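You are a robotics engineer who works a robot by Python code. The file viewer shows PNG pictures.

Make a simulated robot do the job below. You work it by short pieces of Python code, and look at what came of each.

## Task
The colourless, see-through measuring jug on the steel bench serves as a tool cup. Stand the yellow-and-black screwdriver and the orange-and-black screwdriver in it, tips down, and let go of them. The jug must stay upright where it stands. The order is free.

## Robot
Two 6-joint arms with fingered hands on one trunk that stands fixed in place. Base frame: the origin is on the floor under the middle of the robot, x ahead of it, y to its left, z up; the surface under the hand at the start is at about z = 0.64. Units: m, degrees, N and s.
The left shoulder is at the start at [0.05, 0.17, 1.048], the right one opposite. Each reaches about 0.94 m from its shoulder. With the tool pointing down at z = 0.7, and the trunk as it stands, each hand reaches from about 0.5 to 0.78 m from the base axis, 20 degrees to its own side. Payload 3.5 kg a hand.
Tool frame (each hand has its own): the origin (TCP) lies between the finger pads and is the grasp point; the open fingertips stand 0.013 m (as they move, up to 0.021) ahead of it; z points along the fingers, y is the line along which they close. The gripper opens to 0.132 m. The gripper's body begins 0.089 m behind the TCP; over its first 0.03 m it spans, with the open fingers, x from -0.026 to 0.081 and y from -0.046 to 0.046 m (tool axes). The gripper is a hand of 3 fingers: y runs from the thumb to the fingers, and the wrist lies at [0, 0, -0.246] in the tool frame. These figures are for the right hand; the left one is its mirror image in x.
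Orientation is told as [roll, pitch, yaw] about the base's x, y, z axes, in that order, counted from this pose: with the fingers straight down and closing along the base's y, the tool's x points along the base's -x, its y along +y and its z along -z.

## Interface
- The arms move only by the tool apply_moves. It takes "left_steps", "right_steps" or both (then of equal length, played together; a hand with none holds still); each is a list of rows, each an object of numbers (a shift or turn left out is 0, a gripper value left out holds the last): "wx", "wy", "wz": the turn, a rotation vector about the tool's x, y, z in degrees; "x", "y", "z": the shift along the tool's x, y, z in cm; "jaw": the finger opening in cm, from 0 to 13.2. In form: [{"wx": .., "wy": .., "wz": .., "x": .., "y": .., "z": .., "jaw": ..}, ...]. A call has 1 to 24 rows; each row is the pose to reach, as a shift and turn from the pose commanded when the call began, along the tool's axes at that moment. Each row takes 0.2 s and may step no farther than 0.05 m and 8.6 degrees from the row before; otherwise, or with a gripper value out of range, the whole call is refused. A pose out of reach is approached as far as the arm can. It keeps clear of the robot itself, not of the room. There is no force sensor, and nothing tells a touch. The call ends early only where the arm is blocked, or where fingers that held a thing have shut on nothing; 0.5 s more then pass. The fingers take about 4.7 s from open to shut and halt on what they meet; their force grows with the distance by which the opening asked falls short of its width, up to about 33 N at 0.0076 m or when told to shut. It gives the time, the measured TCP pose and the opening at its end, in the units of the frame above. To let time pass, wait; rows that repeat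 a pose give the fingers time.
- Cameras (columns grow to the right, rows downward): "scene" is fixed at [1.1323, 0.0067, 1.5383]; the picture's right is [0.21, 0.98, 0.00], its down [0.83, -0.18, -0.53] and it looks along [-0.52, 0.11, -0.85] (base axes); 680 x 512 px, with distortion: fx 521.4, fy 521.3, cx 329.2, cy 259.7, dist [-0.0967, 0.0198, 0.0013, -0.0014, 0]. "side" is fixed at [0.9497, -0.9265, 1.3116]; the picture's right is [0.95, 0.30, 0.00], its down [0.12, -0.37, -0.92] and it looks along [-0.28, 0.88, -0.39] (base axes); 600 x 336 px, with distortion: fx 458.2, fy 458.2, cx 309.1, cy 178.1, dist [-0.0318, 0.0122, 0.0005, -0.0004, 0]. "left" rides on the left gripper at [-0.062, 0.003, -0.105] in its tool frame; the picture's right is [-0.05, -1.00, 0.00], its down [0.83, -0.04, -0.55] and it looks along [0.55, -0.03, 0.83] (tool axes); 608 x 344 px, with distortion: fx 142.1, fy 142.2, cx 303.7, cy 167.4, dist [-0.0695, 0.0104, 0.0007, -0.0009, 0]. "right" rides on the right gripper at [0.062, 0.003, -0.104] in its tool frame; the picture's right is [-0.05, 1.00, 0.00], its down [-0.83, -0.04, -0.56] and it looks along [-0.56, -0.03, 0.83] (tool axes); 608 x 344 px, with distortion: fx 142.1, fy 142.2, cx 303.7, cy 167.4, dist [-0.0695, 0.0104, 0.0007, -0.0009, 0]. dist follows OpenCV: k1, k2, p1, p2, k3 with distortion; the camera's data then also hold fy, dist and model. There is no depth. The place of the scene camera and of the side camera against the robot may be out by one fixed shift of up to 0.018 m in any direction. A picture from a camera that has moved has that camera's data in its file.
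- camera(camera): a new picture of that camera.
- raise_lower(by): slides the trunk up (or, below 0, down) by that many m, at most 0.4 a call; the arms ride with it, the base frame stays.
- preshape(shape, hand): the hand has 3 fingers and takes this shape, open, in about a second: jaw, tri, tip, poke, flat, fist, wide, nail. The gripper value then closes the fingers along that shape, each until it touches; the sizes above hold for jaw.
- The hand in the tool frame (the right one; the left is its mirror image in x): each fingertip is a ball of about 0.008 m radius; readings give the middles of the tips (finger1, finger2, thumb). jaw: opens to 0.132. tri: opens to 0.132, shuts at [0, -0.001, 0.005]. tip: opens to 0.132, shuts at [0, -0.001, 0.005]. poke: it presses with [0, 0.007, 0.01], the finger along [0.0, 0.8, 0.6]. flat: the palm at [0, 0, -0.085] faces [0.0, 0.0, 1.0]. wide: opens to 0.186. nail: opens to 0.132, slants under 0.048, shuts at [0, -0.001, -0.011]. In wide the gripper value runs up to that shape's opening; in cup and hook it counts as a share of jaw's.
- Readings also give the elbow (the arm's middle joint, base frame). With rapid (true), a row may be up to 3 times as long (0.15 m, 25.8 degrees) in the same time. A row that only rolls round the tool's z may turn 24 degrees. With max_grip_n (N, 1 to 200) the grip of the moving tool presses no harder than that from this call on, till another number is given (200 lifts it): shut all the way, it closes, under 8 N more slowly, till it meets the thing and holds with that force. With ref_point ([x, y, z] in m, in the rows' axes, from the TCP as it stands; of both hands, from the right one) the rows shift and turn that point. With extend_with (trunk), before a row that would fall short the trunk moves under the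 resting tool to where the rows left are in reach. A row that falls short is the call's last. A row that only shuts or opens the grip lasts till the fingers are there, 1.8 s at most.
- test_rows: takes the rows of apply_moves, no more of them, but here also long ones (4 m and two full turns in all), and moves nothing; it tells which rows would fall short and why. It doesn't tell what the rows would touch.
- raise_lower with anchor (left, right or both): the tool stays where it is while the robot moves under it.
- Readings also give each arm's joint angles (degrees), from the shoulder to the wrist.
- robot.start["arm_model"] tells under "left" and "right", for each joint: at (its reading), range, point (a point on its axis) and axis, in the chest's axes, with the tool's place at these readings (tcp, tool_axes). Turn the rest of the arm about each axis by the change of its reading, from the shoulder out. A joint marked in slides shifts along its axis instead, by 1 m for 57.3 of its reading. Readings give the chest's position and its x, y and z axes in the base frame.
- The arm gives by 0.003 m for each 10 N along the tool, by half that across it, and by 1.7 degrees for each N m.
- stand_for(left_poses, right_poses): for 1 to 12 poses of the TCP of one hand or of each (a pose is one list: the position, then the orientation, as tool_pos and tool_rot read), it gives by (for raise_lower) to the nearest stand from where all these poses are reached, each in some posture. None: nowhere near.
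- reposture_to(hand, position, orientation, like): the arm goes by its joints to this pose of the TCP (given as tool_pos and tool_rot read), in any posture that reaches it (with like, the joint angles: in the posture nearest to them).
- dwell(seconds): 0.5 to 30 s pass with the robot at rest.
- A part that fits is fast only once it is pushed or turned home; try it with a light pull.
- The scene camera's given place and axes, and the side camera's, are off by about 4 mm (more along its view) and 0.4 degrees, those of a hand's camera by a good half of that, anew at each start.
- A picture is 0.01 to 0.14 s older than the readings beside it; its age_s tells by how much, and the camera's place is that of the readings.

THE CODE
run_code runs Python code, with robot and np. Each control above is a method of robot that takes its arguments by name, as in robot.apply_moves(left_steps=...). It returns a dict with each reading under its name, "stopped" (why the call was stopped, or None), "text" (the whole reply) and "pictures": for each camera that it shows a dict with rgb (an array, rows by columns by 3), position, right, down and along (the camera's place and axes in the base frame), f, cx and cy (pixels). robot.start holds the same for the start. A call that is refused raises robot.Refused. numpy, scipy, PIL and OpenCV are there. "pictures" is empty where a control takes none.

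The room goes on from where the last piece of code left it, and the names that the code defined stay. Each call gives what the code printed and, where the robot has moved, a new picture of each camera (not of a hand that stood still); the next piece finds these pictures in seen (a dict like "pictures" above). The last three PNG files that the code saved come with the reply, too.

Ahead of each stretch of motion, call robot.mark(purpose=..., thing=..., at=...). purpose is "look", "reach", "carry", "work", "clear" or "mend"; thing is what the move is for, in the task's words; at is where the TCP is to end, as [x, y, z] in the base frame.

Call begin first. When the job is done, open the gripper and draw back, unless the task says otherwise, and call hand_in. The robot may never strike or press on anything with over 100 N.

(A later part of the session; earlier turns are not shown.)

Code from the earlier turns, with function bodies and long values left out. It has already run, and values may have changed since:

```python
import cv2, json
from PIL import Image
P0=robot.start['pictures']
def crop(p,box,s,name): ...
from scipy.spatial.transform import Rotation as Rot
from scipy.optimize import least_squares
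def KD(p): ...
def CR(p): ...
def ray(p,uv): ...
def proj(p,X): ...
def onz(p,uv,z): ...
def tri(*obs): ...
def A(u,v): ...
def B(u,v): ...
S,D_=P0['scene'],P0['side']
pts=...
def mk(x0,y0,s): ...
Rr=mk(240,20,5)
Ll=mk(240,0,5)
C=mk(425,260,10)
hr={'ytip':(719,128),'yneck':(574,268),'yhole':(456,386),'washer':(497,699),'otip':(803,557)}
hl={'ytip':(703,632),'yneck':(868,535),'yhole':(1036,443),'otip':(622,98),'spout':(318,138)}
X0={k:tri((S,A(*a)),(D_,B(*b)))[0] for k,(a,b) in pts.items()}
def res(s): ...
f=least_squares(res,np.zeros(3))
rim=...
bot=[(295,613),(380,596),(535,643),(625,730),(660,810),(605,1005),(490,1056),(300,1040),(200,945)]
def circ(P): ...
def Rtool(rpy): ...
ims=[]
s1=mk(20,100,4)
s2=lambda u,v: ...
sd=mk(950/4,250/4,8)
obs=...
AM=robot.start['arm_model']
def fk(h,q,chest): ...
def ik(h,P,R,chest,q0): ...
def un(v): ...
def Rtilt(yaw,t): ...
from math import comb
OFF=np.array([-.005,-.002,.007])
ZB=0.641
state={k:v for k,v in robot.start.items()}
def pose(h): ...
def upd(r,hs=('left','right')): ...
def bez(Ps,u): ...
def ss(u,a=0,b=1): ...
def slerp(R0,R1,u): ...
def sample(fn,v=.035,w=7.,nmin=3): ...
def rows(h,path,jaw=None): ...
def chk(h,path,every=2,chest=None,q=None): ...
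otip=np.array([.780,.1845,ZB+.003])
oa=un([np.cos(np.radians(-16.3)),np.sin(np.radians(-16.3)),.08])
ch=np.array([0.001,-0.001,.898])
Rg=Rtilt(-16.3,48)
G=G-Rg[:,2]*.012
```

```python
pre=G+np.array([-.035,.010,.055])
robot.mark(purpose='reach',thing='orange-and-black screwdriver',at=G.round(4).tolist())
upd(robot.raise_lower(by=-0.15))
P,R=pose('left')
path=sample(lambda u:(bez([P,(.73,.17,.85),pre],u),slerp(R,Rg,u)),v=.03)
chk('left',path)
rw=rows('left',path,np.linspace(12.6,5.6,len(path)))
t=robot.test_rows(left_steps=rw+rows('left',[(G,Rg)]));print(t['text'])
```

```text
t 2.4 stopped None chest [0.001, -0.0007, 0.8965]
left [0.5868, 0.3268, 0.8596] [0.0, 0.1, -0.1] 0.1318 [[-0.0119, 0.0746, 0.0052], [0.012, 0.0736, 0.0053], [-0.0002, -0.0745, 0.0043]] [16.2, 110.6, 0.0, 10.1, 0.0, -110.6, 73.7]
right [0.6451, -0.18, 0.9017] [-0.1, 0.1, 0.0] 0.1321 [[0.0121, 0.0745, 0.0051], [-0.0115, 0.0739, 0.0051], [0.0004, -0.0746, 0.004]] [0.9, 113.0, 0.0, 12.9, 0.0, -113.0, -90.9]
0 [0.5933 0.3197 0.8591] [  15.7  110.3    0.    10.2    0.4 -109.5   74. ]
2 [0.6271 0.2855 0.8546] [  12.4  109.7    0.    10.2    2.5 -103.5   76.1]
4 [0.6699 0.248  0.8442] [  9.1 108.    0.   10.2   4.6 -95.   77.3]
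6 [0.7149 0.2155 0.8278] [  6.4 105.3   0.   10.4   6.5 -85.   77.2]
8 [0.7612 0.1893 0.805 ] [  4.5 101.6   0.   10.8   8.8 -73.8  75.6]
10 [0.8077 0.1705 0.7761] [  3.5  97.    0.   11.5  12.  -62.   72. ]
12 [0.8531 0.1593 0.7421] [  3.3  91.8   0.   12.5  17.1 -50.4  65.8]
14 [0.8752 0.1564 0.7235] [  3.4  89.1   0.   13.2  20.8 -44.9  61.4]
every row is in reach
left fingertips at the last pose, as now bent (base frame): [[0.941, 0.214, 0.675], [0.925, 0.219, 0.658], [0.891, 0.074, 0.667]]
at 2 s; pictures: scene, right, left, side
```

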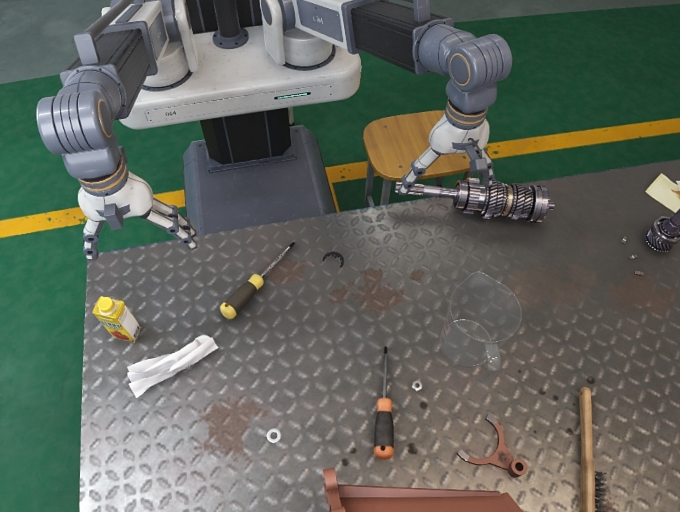

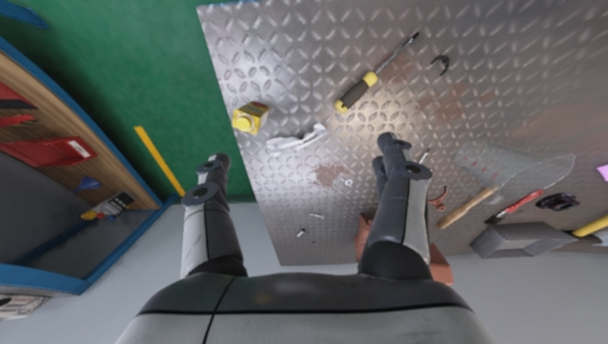

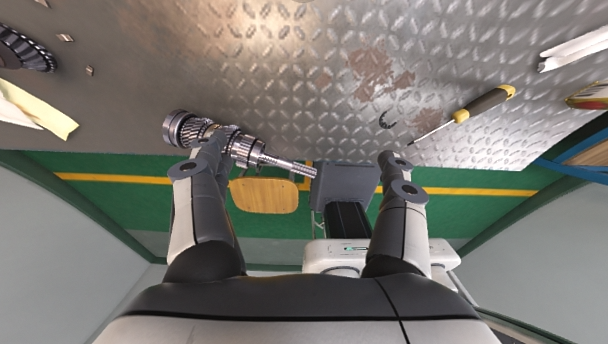

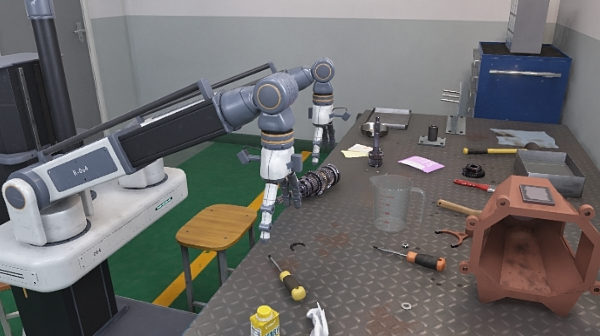

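```python
P1=dict(seen)
upd(robot.apply_moves(left_steps=rw),['left'])
```

```text
t 6.4 stopped None chest [0.0011, -0.0009, 0.8964]
left [0.873, 0.1567, 0.7249] [0.4, -48.0, -16.5] 0.0555 [[-0.0119, 0.0366, 0.0054], [0.0117, 0.0363, 0.0061], [0.0003, -0.0372, 0.0035]] [3.3, 89.4, 0.0, 13.0, 20.4, -44.8, 61.8]
at 6 s; pictures: scene, left, side
```

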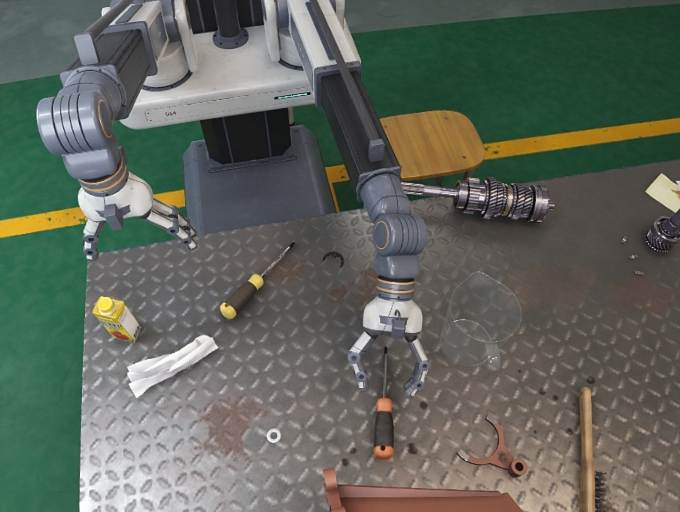

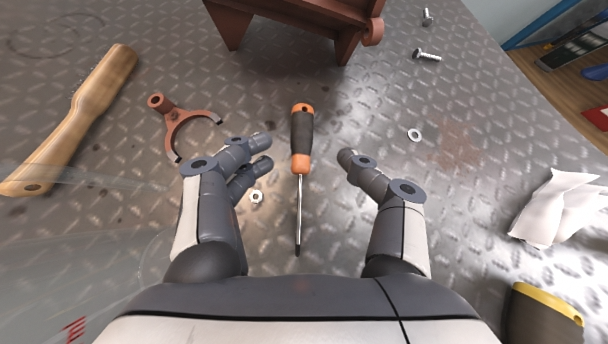

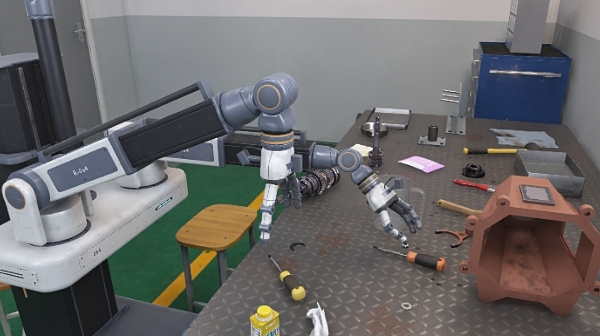

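```python
P2=dict(seen)
crop(seen['left'],(200,85,440,275),6,'a.png')
crop(seen['scene'],(335,320,445,470),8,'b.png')
crop(seen['side'],(360,190,460,280),10,'c.png')
L2=mk(200,85,6)
for k in ('otip','oneck','ohole','washer','nut','fork2'):
    print(k,(proj(seen['left'],X0[k]+OFF)[0]+.5-[200,85])*6-.5)
P,R=pose('left')
for t in state['left_fingertips']:
    T=P+R@t
    print(T,(proj(seen['left'],T)[0]+.5-[200,85])*6-.5,(proj(S,T-OFF)[0]+.5-[335,320])*8-.5,(proj(D_,T-OFF)[0]+.5-[360,190])*10-.5)
```

```text
otip [ 587.4058 1012.9396]
oneck [609.5718 528.669 ]
ohole [635.1793 134.3594]
washer [1290.3854  297.0286]
nut [344.6092 654.9392]
fork2 [130.294 209.543]
[0.8947 0.1885 0.7303] [358.0812 347.9376] [611.6432 557.2886] [581.623  357.0518]
[0.88   0.1925 0.7123] [379.2498 487.715 ] [598.5924 513.3514] [521.6295 401.0582]
[0.8649 0.1203 0.7222] [870.4185 454.073 ] [244.9844 500.6208] [435.9074 489.9338]
at 6 s; pictures: a.png, b.png, c.png
```

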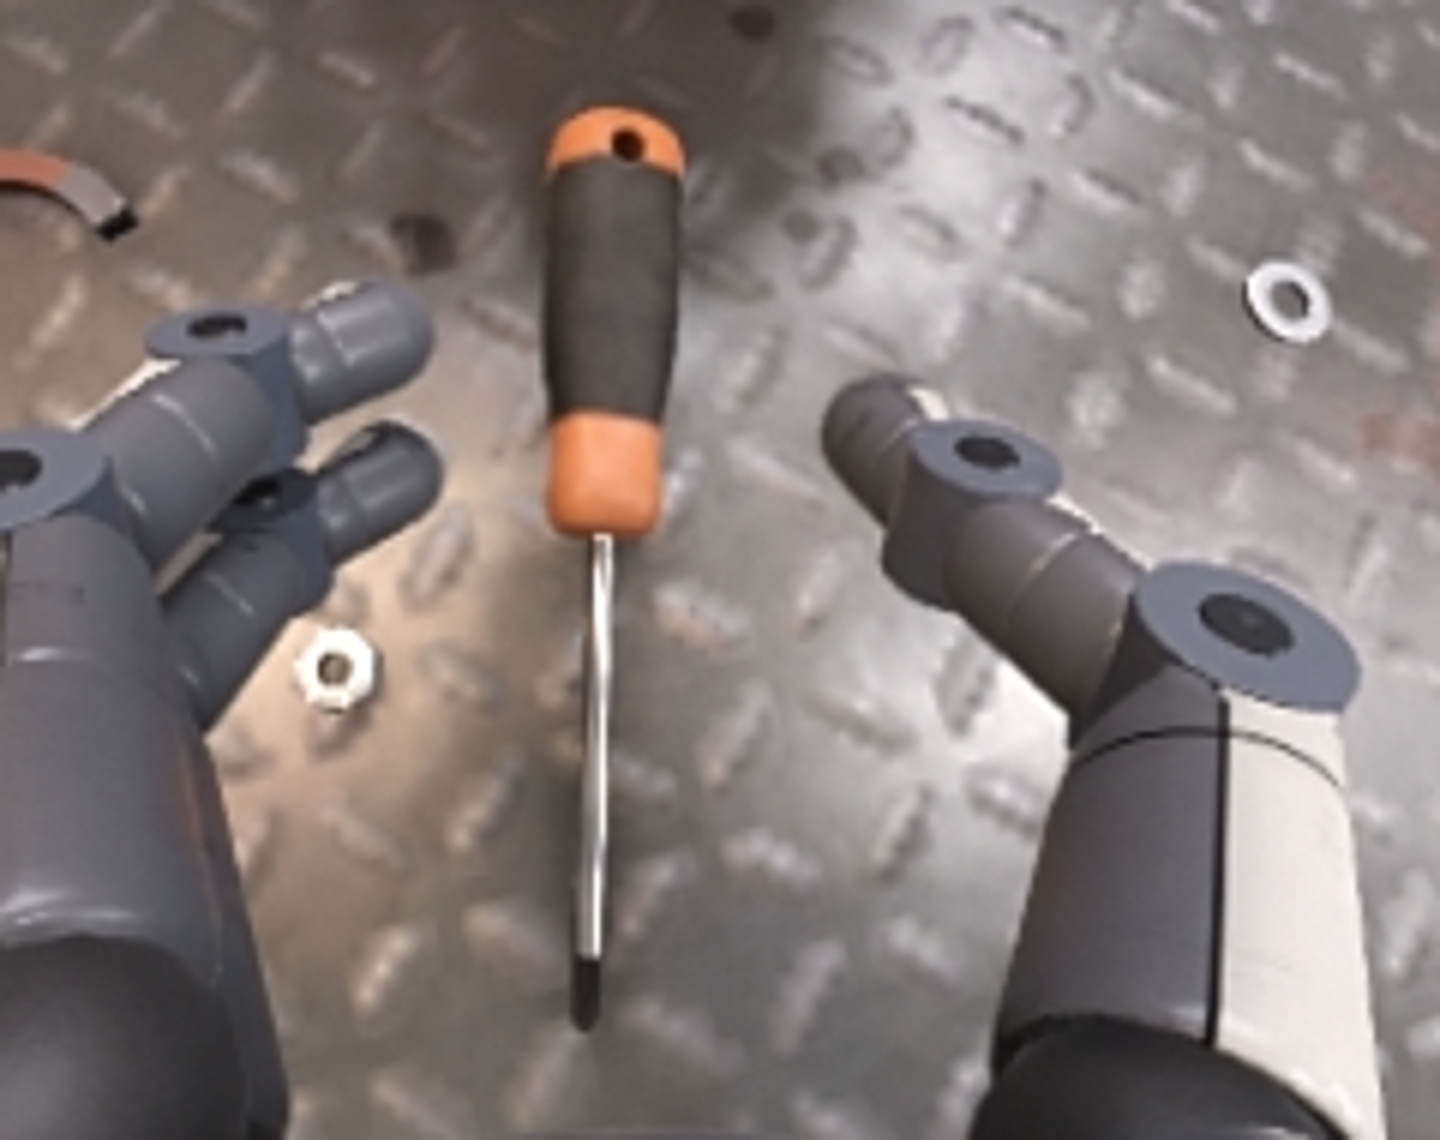

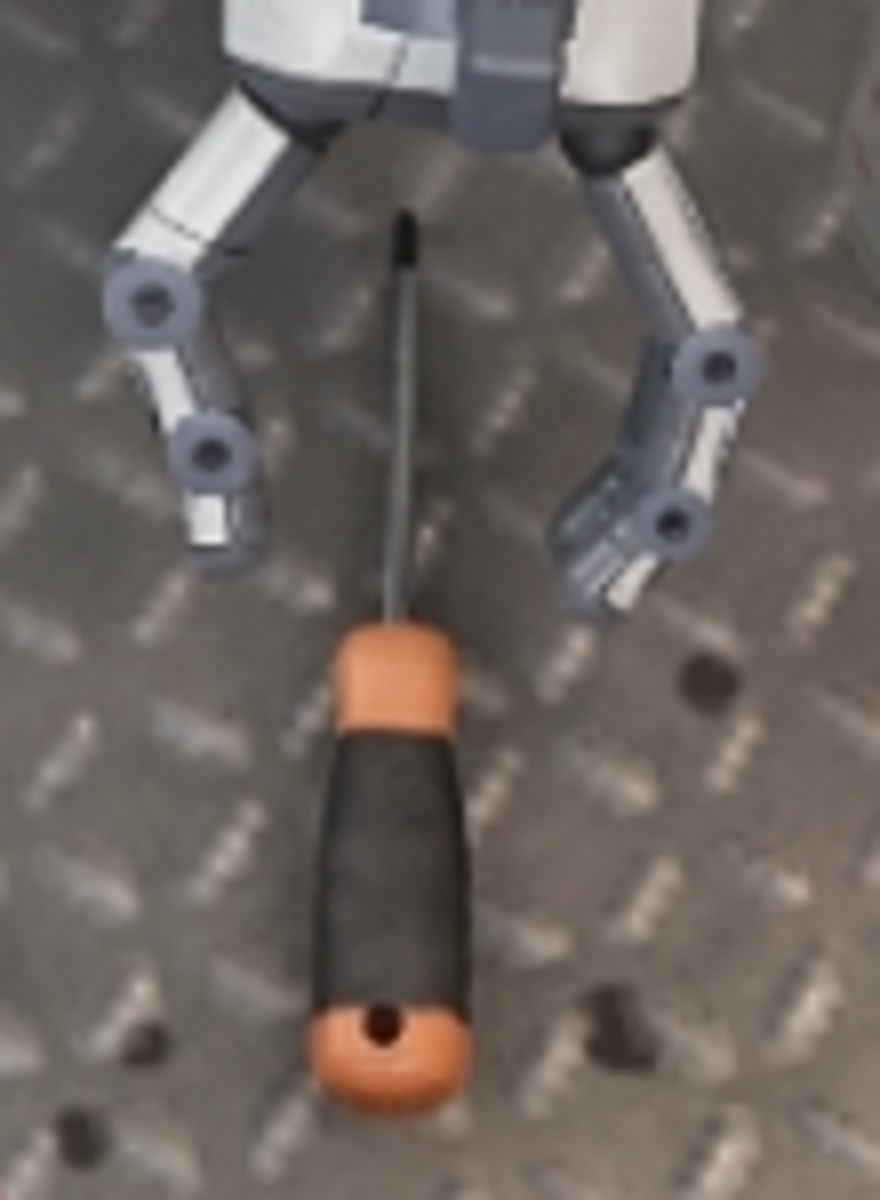

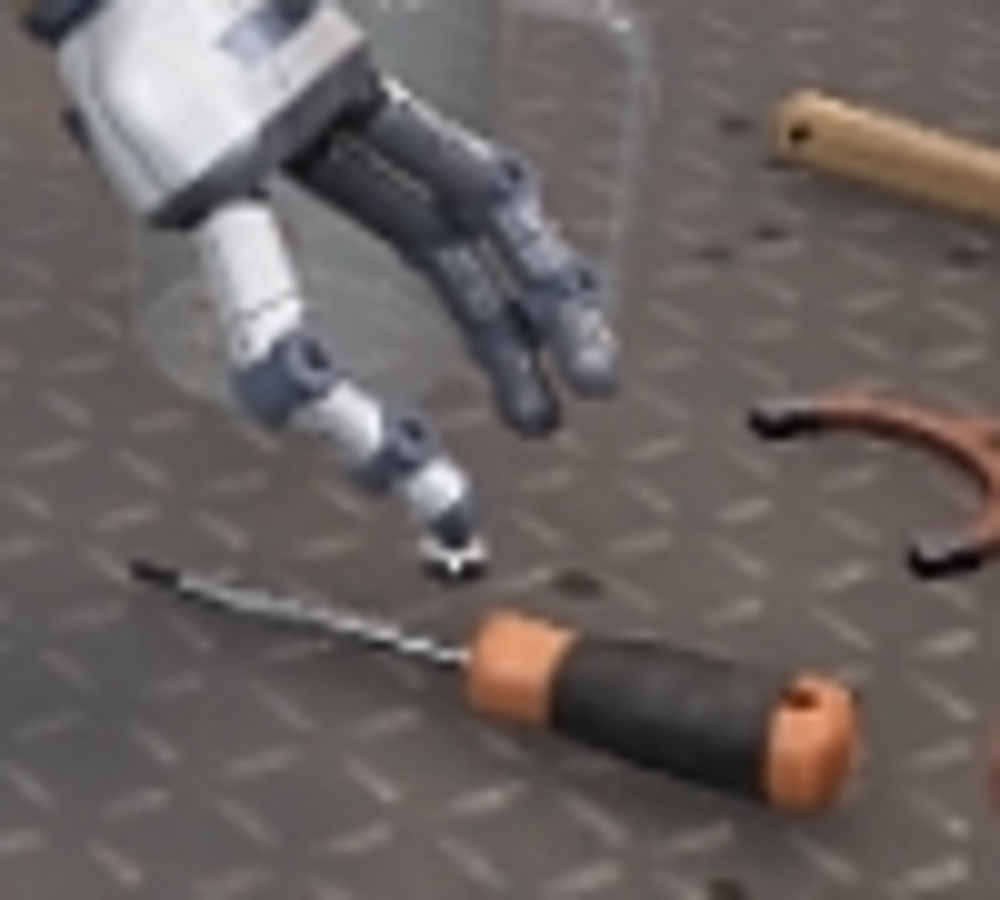

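```python
hl2={'otip':(585,1030),'oneck':(603,535),'ohole':(627,144),'washer':(1289,302),'nut':(336,668),'fork2':(120,222)}
def res(s):
    return np.concatenate([proj(P2['left'],X0[k]+s)[0]-L2(*hl2[k]) for k in hl2])
f=least_squares(res,OFF);print(f.x,f.fun)
print(tri((P2['left'],L2(*hl2['otip'])),(P0['left'],Ll(*hl['otip'])),(P0['right'],Rr(*hr['otip']))))
print(tri((P2['left'],L2(*hl2['washer'])),(P0['right'],Rr(*hr['washer'])),(P1['right'],(348.5,182.3))))
b=mk(335,320,8);c=mk(360,190,10)
for t,a1,a2 in zip(state['left_fingertips'],[(595,580),(584,535),(226,538)],[(590,365),(528,408),(447,510)]):
    X=tri((S,b(*a1)),(D_,c(*a2)))[0]+f.x; print(R.T@(X-P),t)
```

```text
[-0.0073  0.0001  0.0077] [-0.7674 -0.2611  0.0335  0.8625  0.361  -0.2432  0.1121  0.4773  0.0741
 -0.1061  0.3172 -0.7499]
(array([0.7784, 0.185 , 0.6442]), [0.0021, 0.002, 0.0017])
(array([ 0.8958, -0.0435,  0.6403]), [0.0013, 0.0007, 0.0012])
[-0.0135  0.0345  0.006 ] [-0.0119, 0.0366, 0.0054]
[0.0104 0.0345 0.0065] [0.0117, 0.0363, 0.0061]
[-0.0002 -0.0395  0.0073] [0.0003, -0.0372, 0.0035]
at 6 s; pictures: none, as the robot has not moved
```

```python
OFF=np.array([-.007,.0005,.007]); J=np.array([.810,.337,.634])+OFF
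otip=X0['otip']+OFF
G=otip+oa*.145; G[2]=ZB+.018; G=G-Rg[:,2]*.005
print(G)
robot.mark(purpose='reach',thing='orange-and-black screwdriver',at=G.round(4).tolist())
P,R=pose('left')
path=sample(lambda u:(bez([P,G+[-.008,.002,.025],G],u),slerp(R,Rg,u)),v=.02)
chk('left',path)
upd(robot.apply_moves(left_steps=rows('left',path,np.linspace(5.5,5.0,len(path)))),['left'])
if np.linalg.norm(pose('left')[0]-G)<.004:
    upd(robot.apply_moves(left_steps=[{'jaw':0}],max_grip_n=14),['left'])
    crop(robot.camera(camera='left')['pictures']['left'],(200,85,440,275),5,'a.png')
    crop(robot.camera(camera='side')['pictures']['side'],(365,200,465,290),10,'c.png')
```

```text
[0.9131 0.1474 0.6623]
0 [0.877  0.1558 0.7202] [  3.3  88.9   0.   13.3  20.5 -44.4  61.6]
2 [0.8958 0.1515 0.6954] [  2.8  86.8   0.   14.4  21.  -42.4  61. ]
4 [0.9109 0.148  0.6682] [  2.5  84.6   0.   15.4  21.7 -40.3  60.2]
5 [0.9131 0.1474 0.6623] [  2.5  84.1   0.   15.6  21.9 -39.8  60. ]
t 8.1 stopped None chest [0.0012, -0.0009, 0.8964]
left [0.9154, 0.1451, 0.6623] [-0.3, -48.0, -15.9] 0.0503 [[-0.0119, 0.0331, 0.0045], [0.0125, 0.0338, 0.0049], [0.0001, -0.0342, 0.0036]] [2.3, 84.3, 0.0, 15.6, 21.9, -39.9, 60.4]
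t 9.7 stopped None chest [0.0011, -0.0009, 0.8964]
left [0.9153, 0.1452, 0.6627] [-0.3, -48.0, -15.9] 0.027 [[-0.0117, 0.0202, 0.0049], [0.0122, 0.022, 0.0042], [0.0001, -0.0214, 0.0039]] [2.3, 84.3, 0.0, 15.5, 21.9, -39.9, 60.4]
at 10 s; pictures: scene, left, side, a.png, c.png
```

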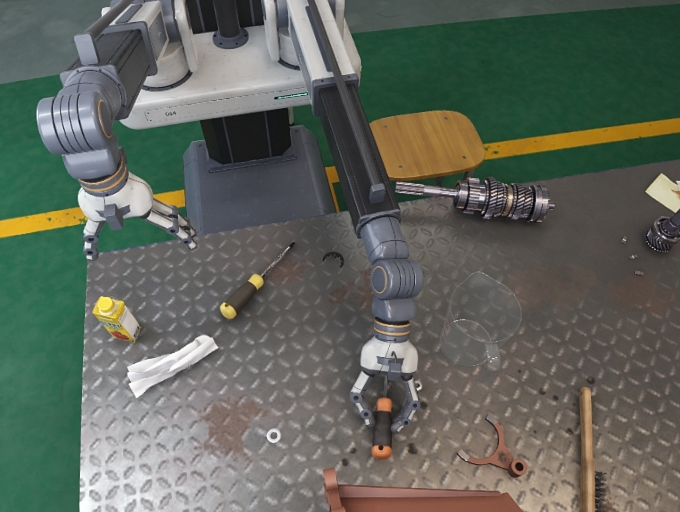

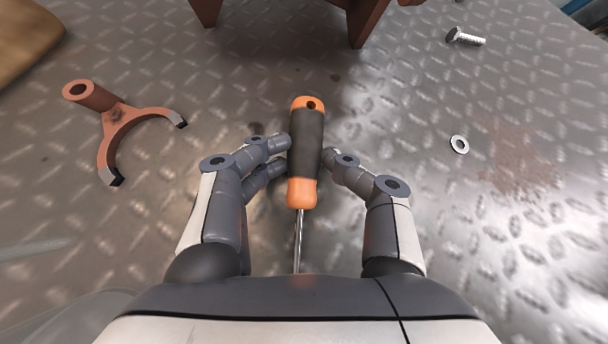

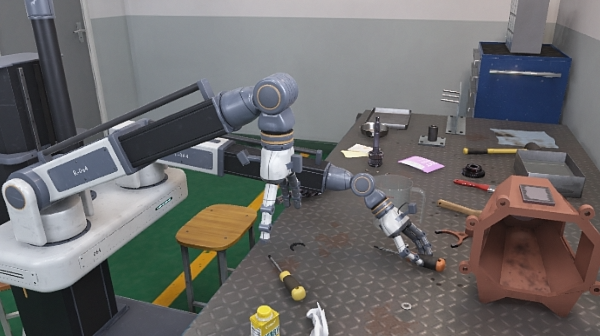

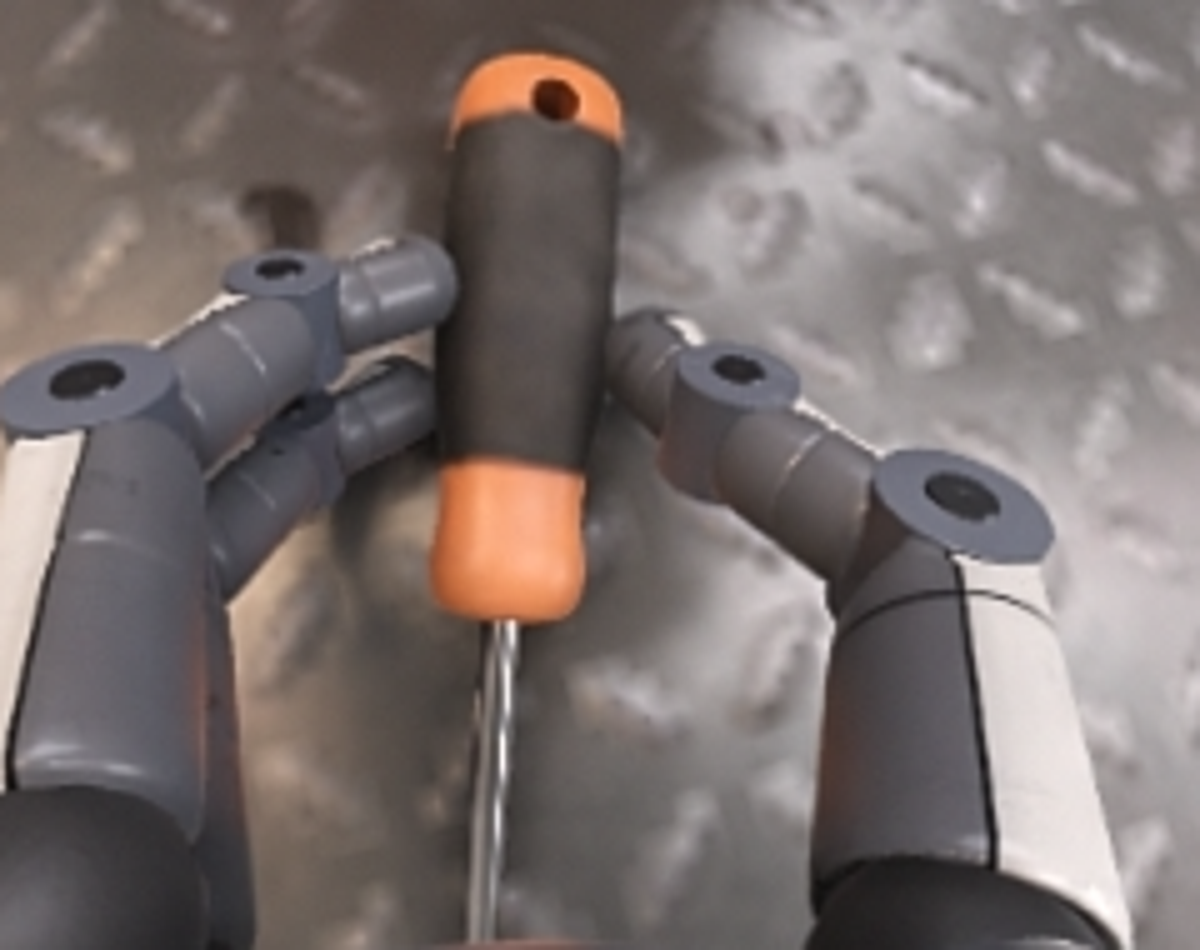

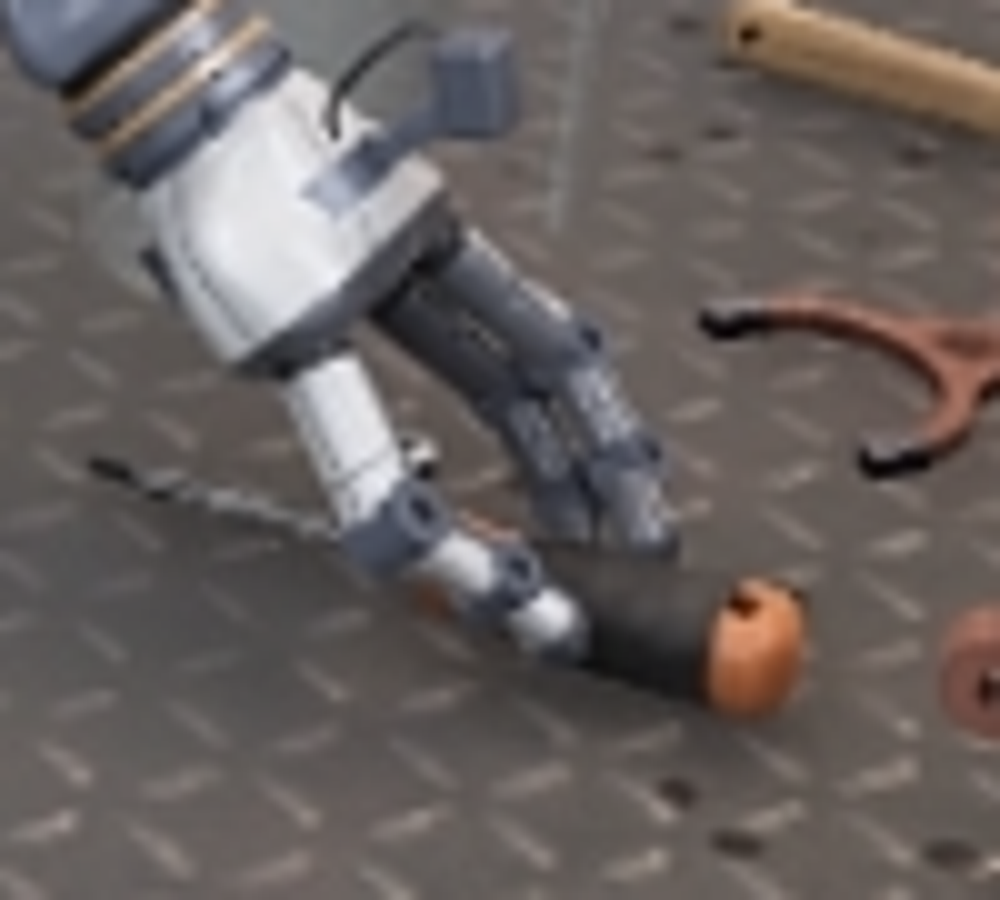

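```python
P,R=pose('left')
Q=np.array([.68,.168,P[2]])
robot.mark(purpose='carry',thing='orange-and-black screwdriver',at=Q.round(4).tolist())
up=np.array([0,0,.03])
path=sample(lambda u:(bez([P,P+up+[-.01,0,0],Q+up+[.01,0,0],Q],u),R),v=.025)
chk('left',path)
upd(robot.apply_moves(left_steps=rows('left',path)),['left'])
def cam(c): return robot.camera(camera=c)['pictures'][c]
crop(cam('left'),(200,85,440,275),5,'a.png')
crop(cam('side'),(265,180,385,280),10,'c.png')
```

```text
0 [0.91   0.1455 0.6688] [  2.3  84.6   0.   15.3  21.6 -40.3  60.8]
2 [0.871  0.1492 0.6803] [  2.8  85.3   0.   13.1  21.7 -41.1  60.5]
4 [0.8222 0.1541 0.6847] [  3.5  85.4   0.   10.3  22.4 -41.4  59.5]
6 [0.7731 0.1591 0.6847] [  4.3  85.    0.    7.5  23.4 -41.3  58.2]
8 [0.7243 0.164  0.6803] [  5.3  84.    0.    4.8  24.8 -40.9  56.2]
10 [0.6853 0.1677 0.6688] [  6.2  82.1   0.    2.7  26.6 -39.5  53.7]
11 [0.68   0.168  0.6627] [  6.3  81.3   0.    2.4  27.1 -38.8  52.9]
t 12.5 stopped None chest [0.0009, -0.0009, 0.8965]
left [0.679, 0.1708, 0.6621] [-0.5, -48.1, -15.9] 0.0253 [[-0.012, 0.0179, 0.0043], [0.0122, 0.022, 0.0042], [0.0001, -0.0214, 0.0039]] [6.6, 81.3, 0.0, 2.4, 27.6, -38.8, 52.4]
at 13 s; pictures: scene, left, side, a.png, c.png
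```

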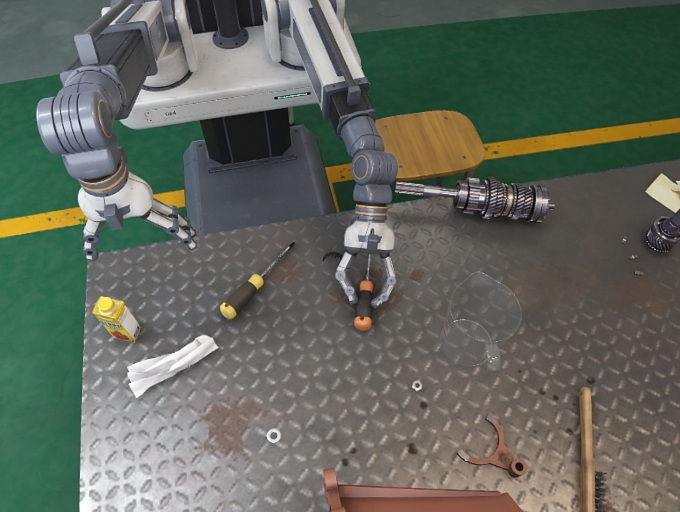

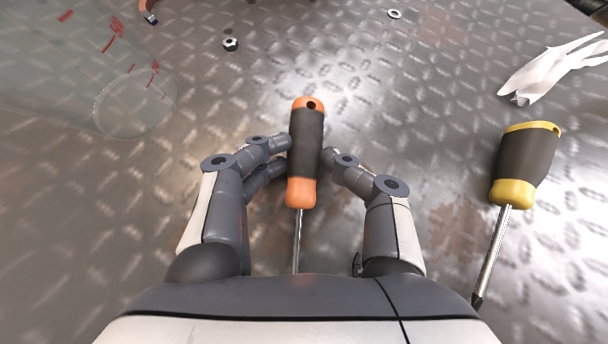

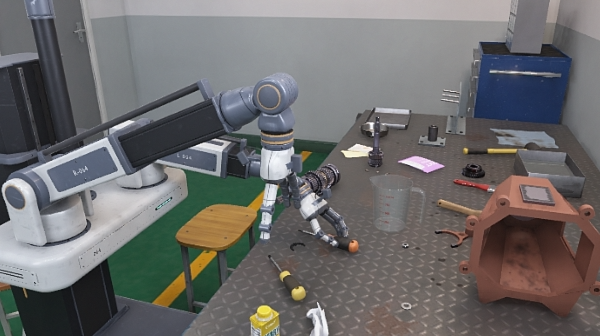

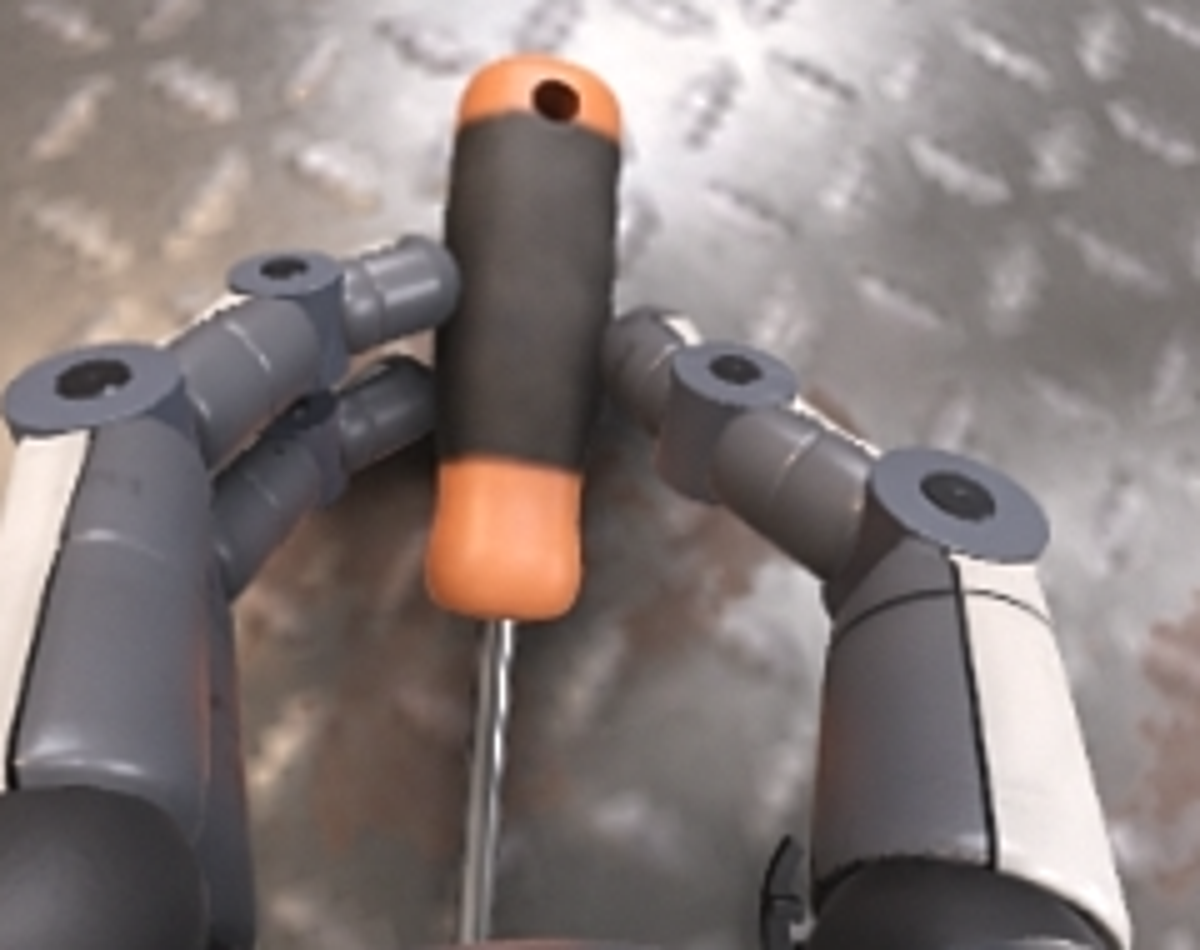

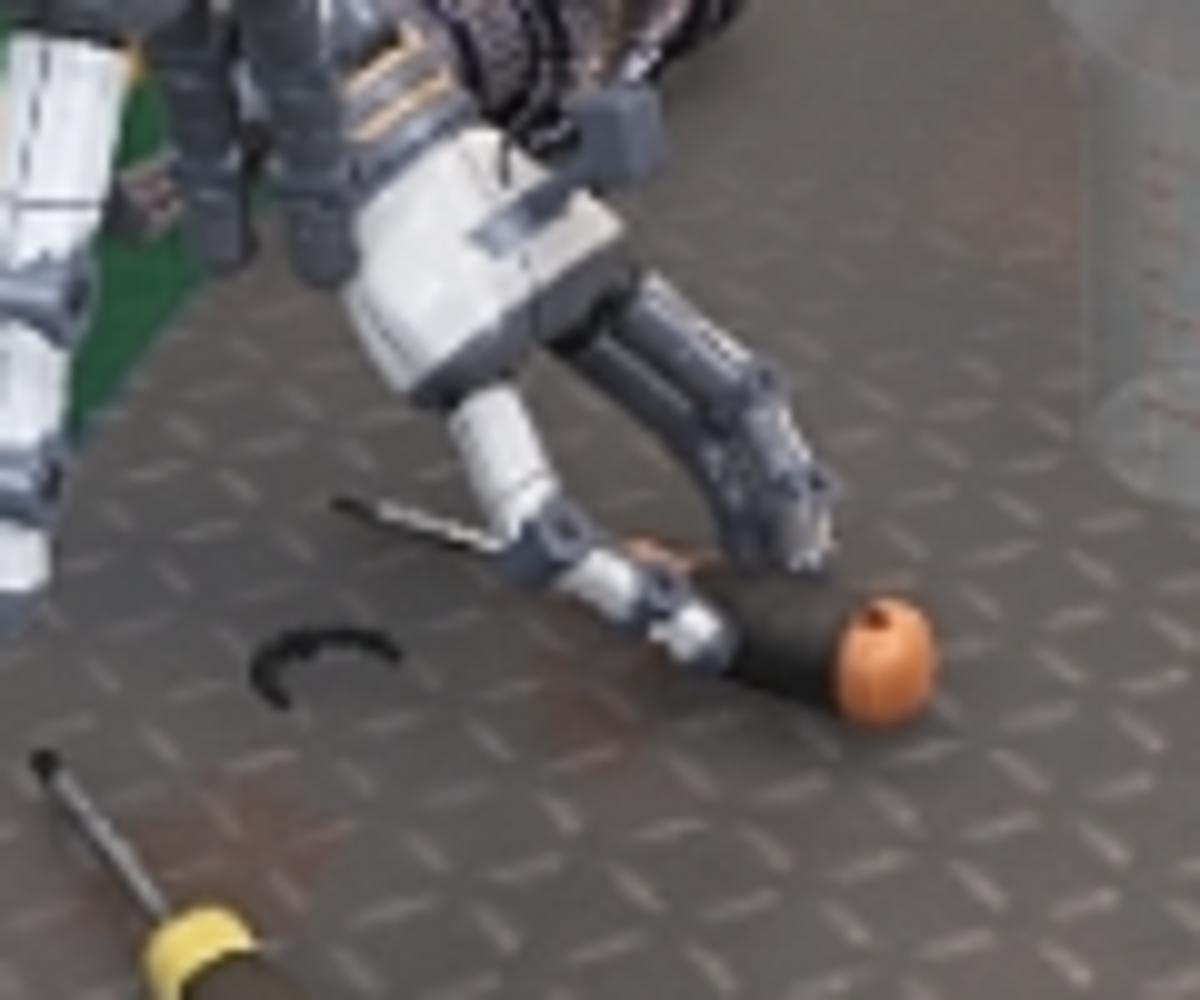

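```python
l=mk(200,85,5)
n_=onz(seen['left'],l(500,618),ZB+.0115);e_=onz(seen['left'],l(538,135),ZB+.017);sh=onz(seen['left'],l(477,935),ZB+.006)
t_=onz(seen['side'],mk(265,180,10)(335,502),.637)+OFF
print(n_,e_,sh,t_,np.linalg.norm(e_-t_))
a=un(e_-sh);yaw=np.degrees(np.arctan2(a[1],a[0]));print(yaw)
G2=n_+a*(.177-.102);G2[2]=ZB+.019;R2=Rtilt(yaw,1);print(G2)
robot.mark(purpose='reach',thing='orange-and-black screwdriver',at=G2.round(4).tolist())
P,R=pose('left')
path=[(P,R)]+sample(lambda u:(bez([P,(P+G2)/2+[0,0,.008],G2],u),slerp(R,R2,u)),v=.025,w=6.5)
chk('left',path)
upd(robot.apply_moves(left_steps=rows('left',path,5.2)),['left'])
crop(cam('left'),(200,85,440,275),5,'a.png')
crop(cam('scene'),(320,230,420,350),8,'b.png')
crop(cam('side'),(275,180,395,280),10,'c.png')
```

```text
[0.6411 0.1826 0.6525] [0.7276 0.1539 0.658 ] [0.5922 0.1984 0.647 ] [0.5446 0.2175 0.644 ] 0.19419442021385852
-18.17633417960853
[0.7121 0.1592 0.66  ]
0 [0.679  0.1708 0.6621] [  6.8  81.1   0.    2.4  28.  -39.   51.9]
2 [0.6831 0.1694 0.6636] [  5.8  83.8   0.    3.4  21.  -45.9  58.3]
4 [0.6914 0.1665 0.6651] [  3.7  87.8   0.    5.9  12.  -59.6  65.9]
6 [0.6997 0.1636 0.6645] [  1.8  90.    0.    8.9   6.3 -72.4  69.8]
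8 [0.708  0.1607 0.662 ] [  0.1  90.8   0.   12.    2.1 -84.3  71.9]
10 [0.7121 0.1592 0.66  ] [ -0.7  90.7   0.   13.7   0.3 -89.8  72.6]
t 16.0 stopped None chest [0.0011, -0.0009, 0.8964]
left [0.712, 0.1584, 0.6611] [0.1, -0.8, -18.0] 0.0515 [[-0.0119, 0.0344, 0.0044], [0.0122, 0.0341, 0.0053], [-0.0001, -0.0351, 0.0039]] [-0.9, 90.9, 0.0, 13.6, 0.2, -90.0, 72.9]
at 16 s; pictures: scene, left, side, a.png, b.png, c.png
```

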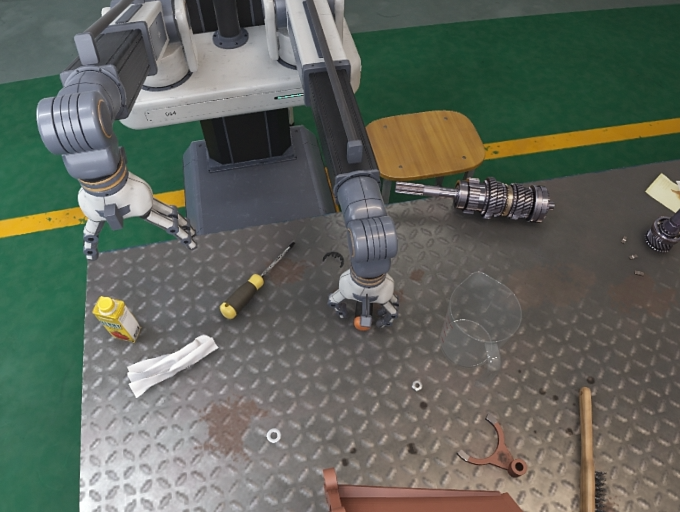

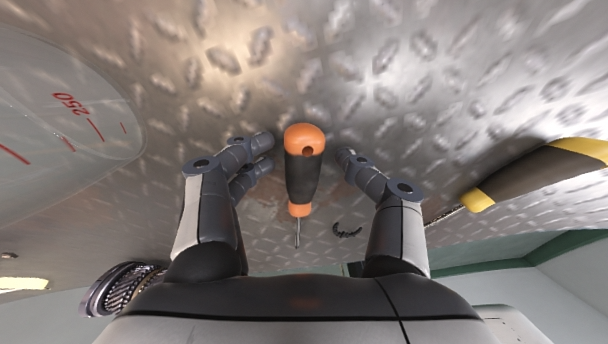

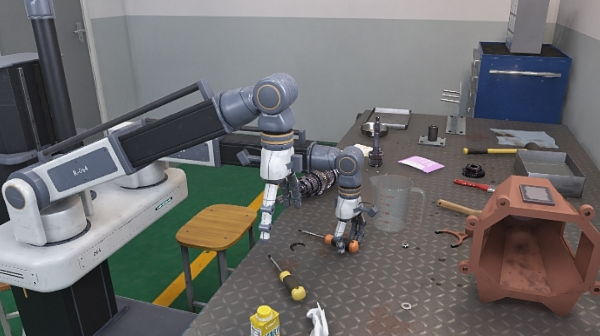

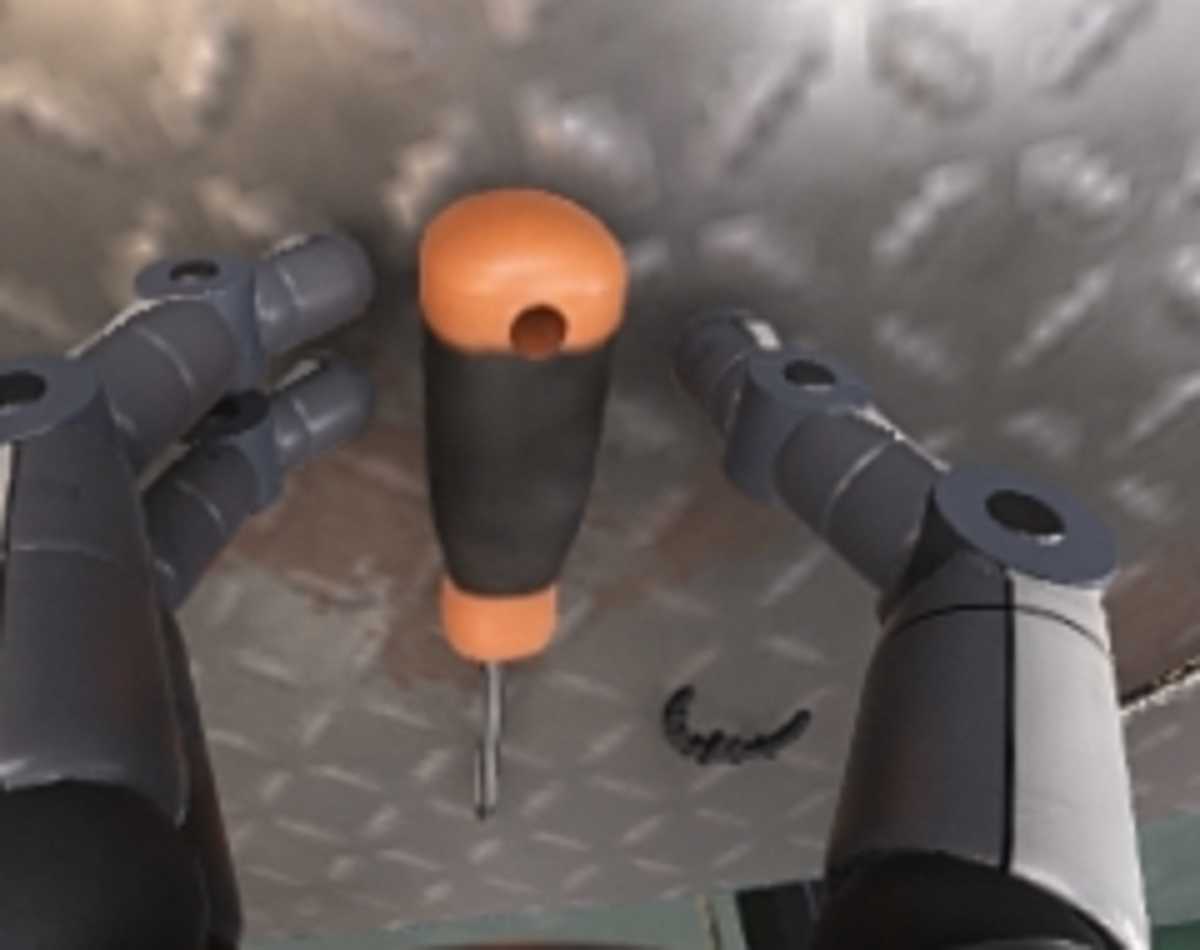

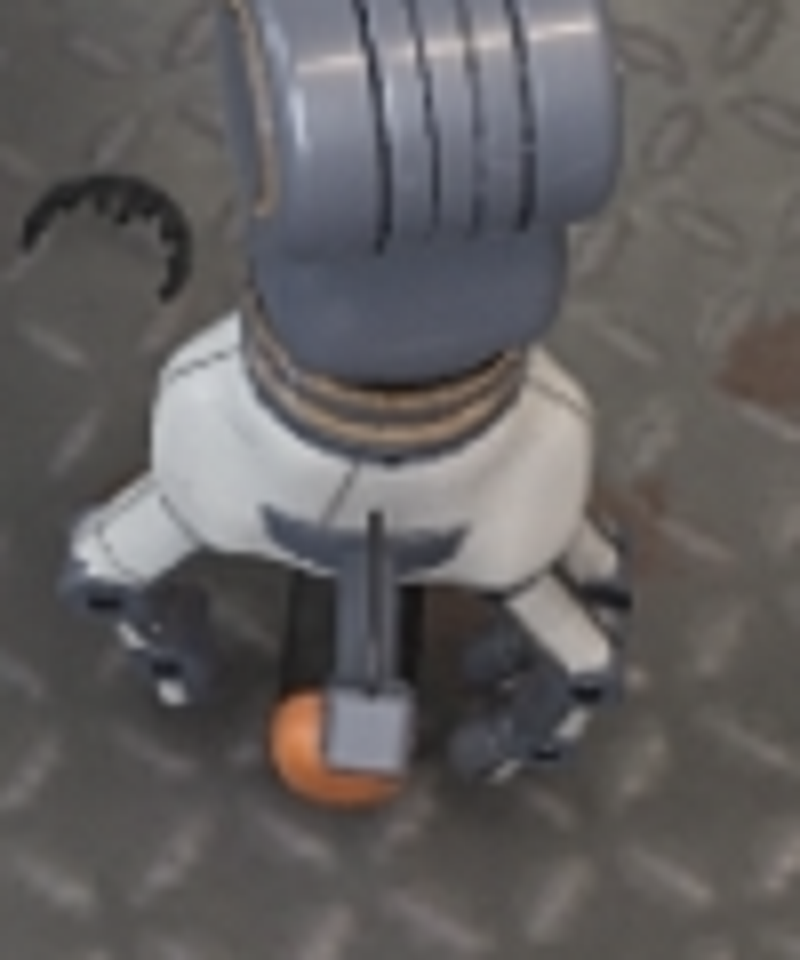

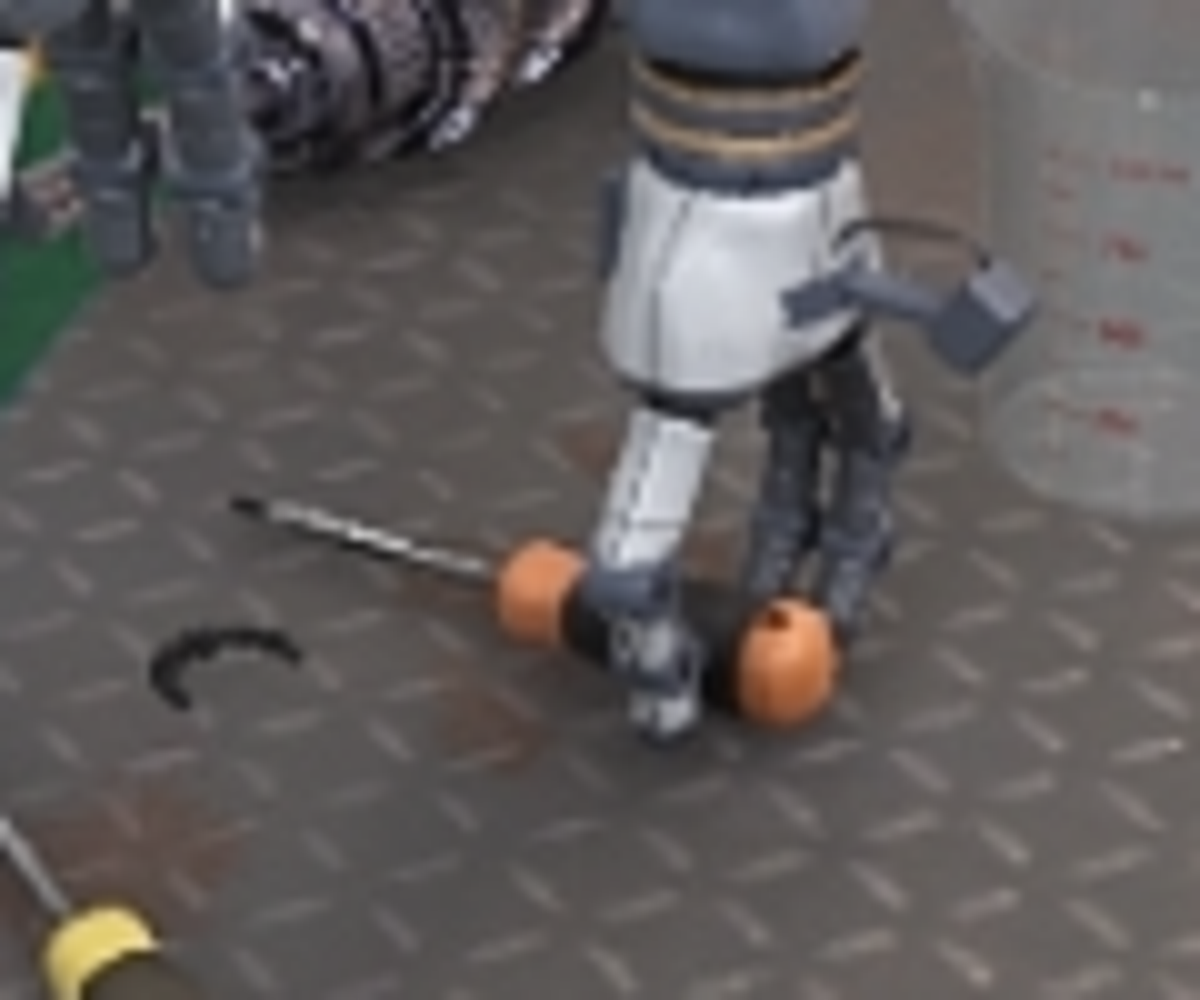

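```python
upd(robot.apply_moves(left_steps=[{'jaw':0}],max_grip_n=25),['left'])
crop(cam('left'),(200,85,440,275),5,'a.png')
crop(cam('side'),(275,180,395,280),10,'c.png')
```

```text
t 17.9 stopped None chest [0.0011, -0.0009, 0.8964]
left [0.7119, 0.1583, 0.6614] [0.1, -0.9, -18.0] 0.026 [[-0.0117, 0.0216, 0.005], [0.0117, 0.0256, 0.0048], [-0.0004, -0.0189, 0.0028]] [-0.9, 90.9, 0.0, 13.6, 0.2, -90.0, 72.9]
at 18 s; pictures: scene, left, side, a.png, c.png
```

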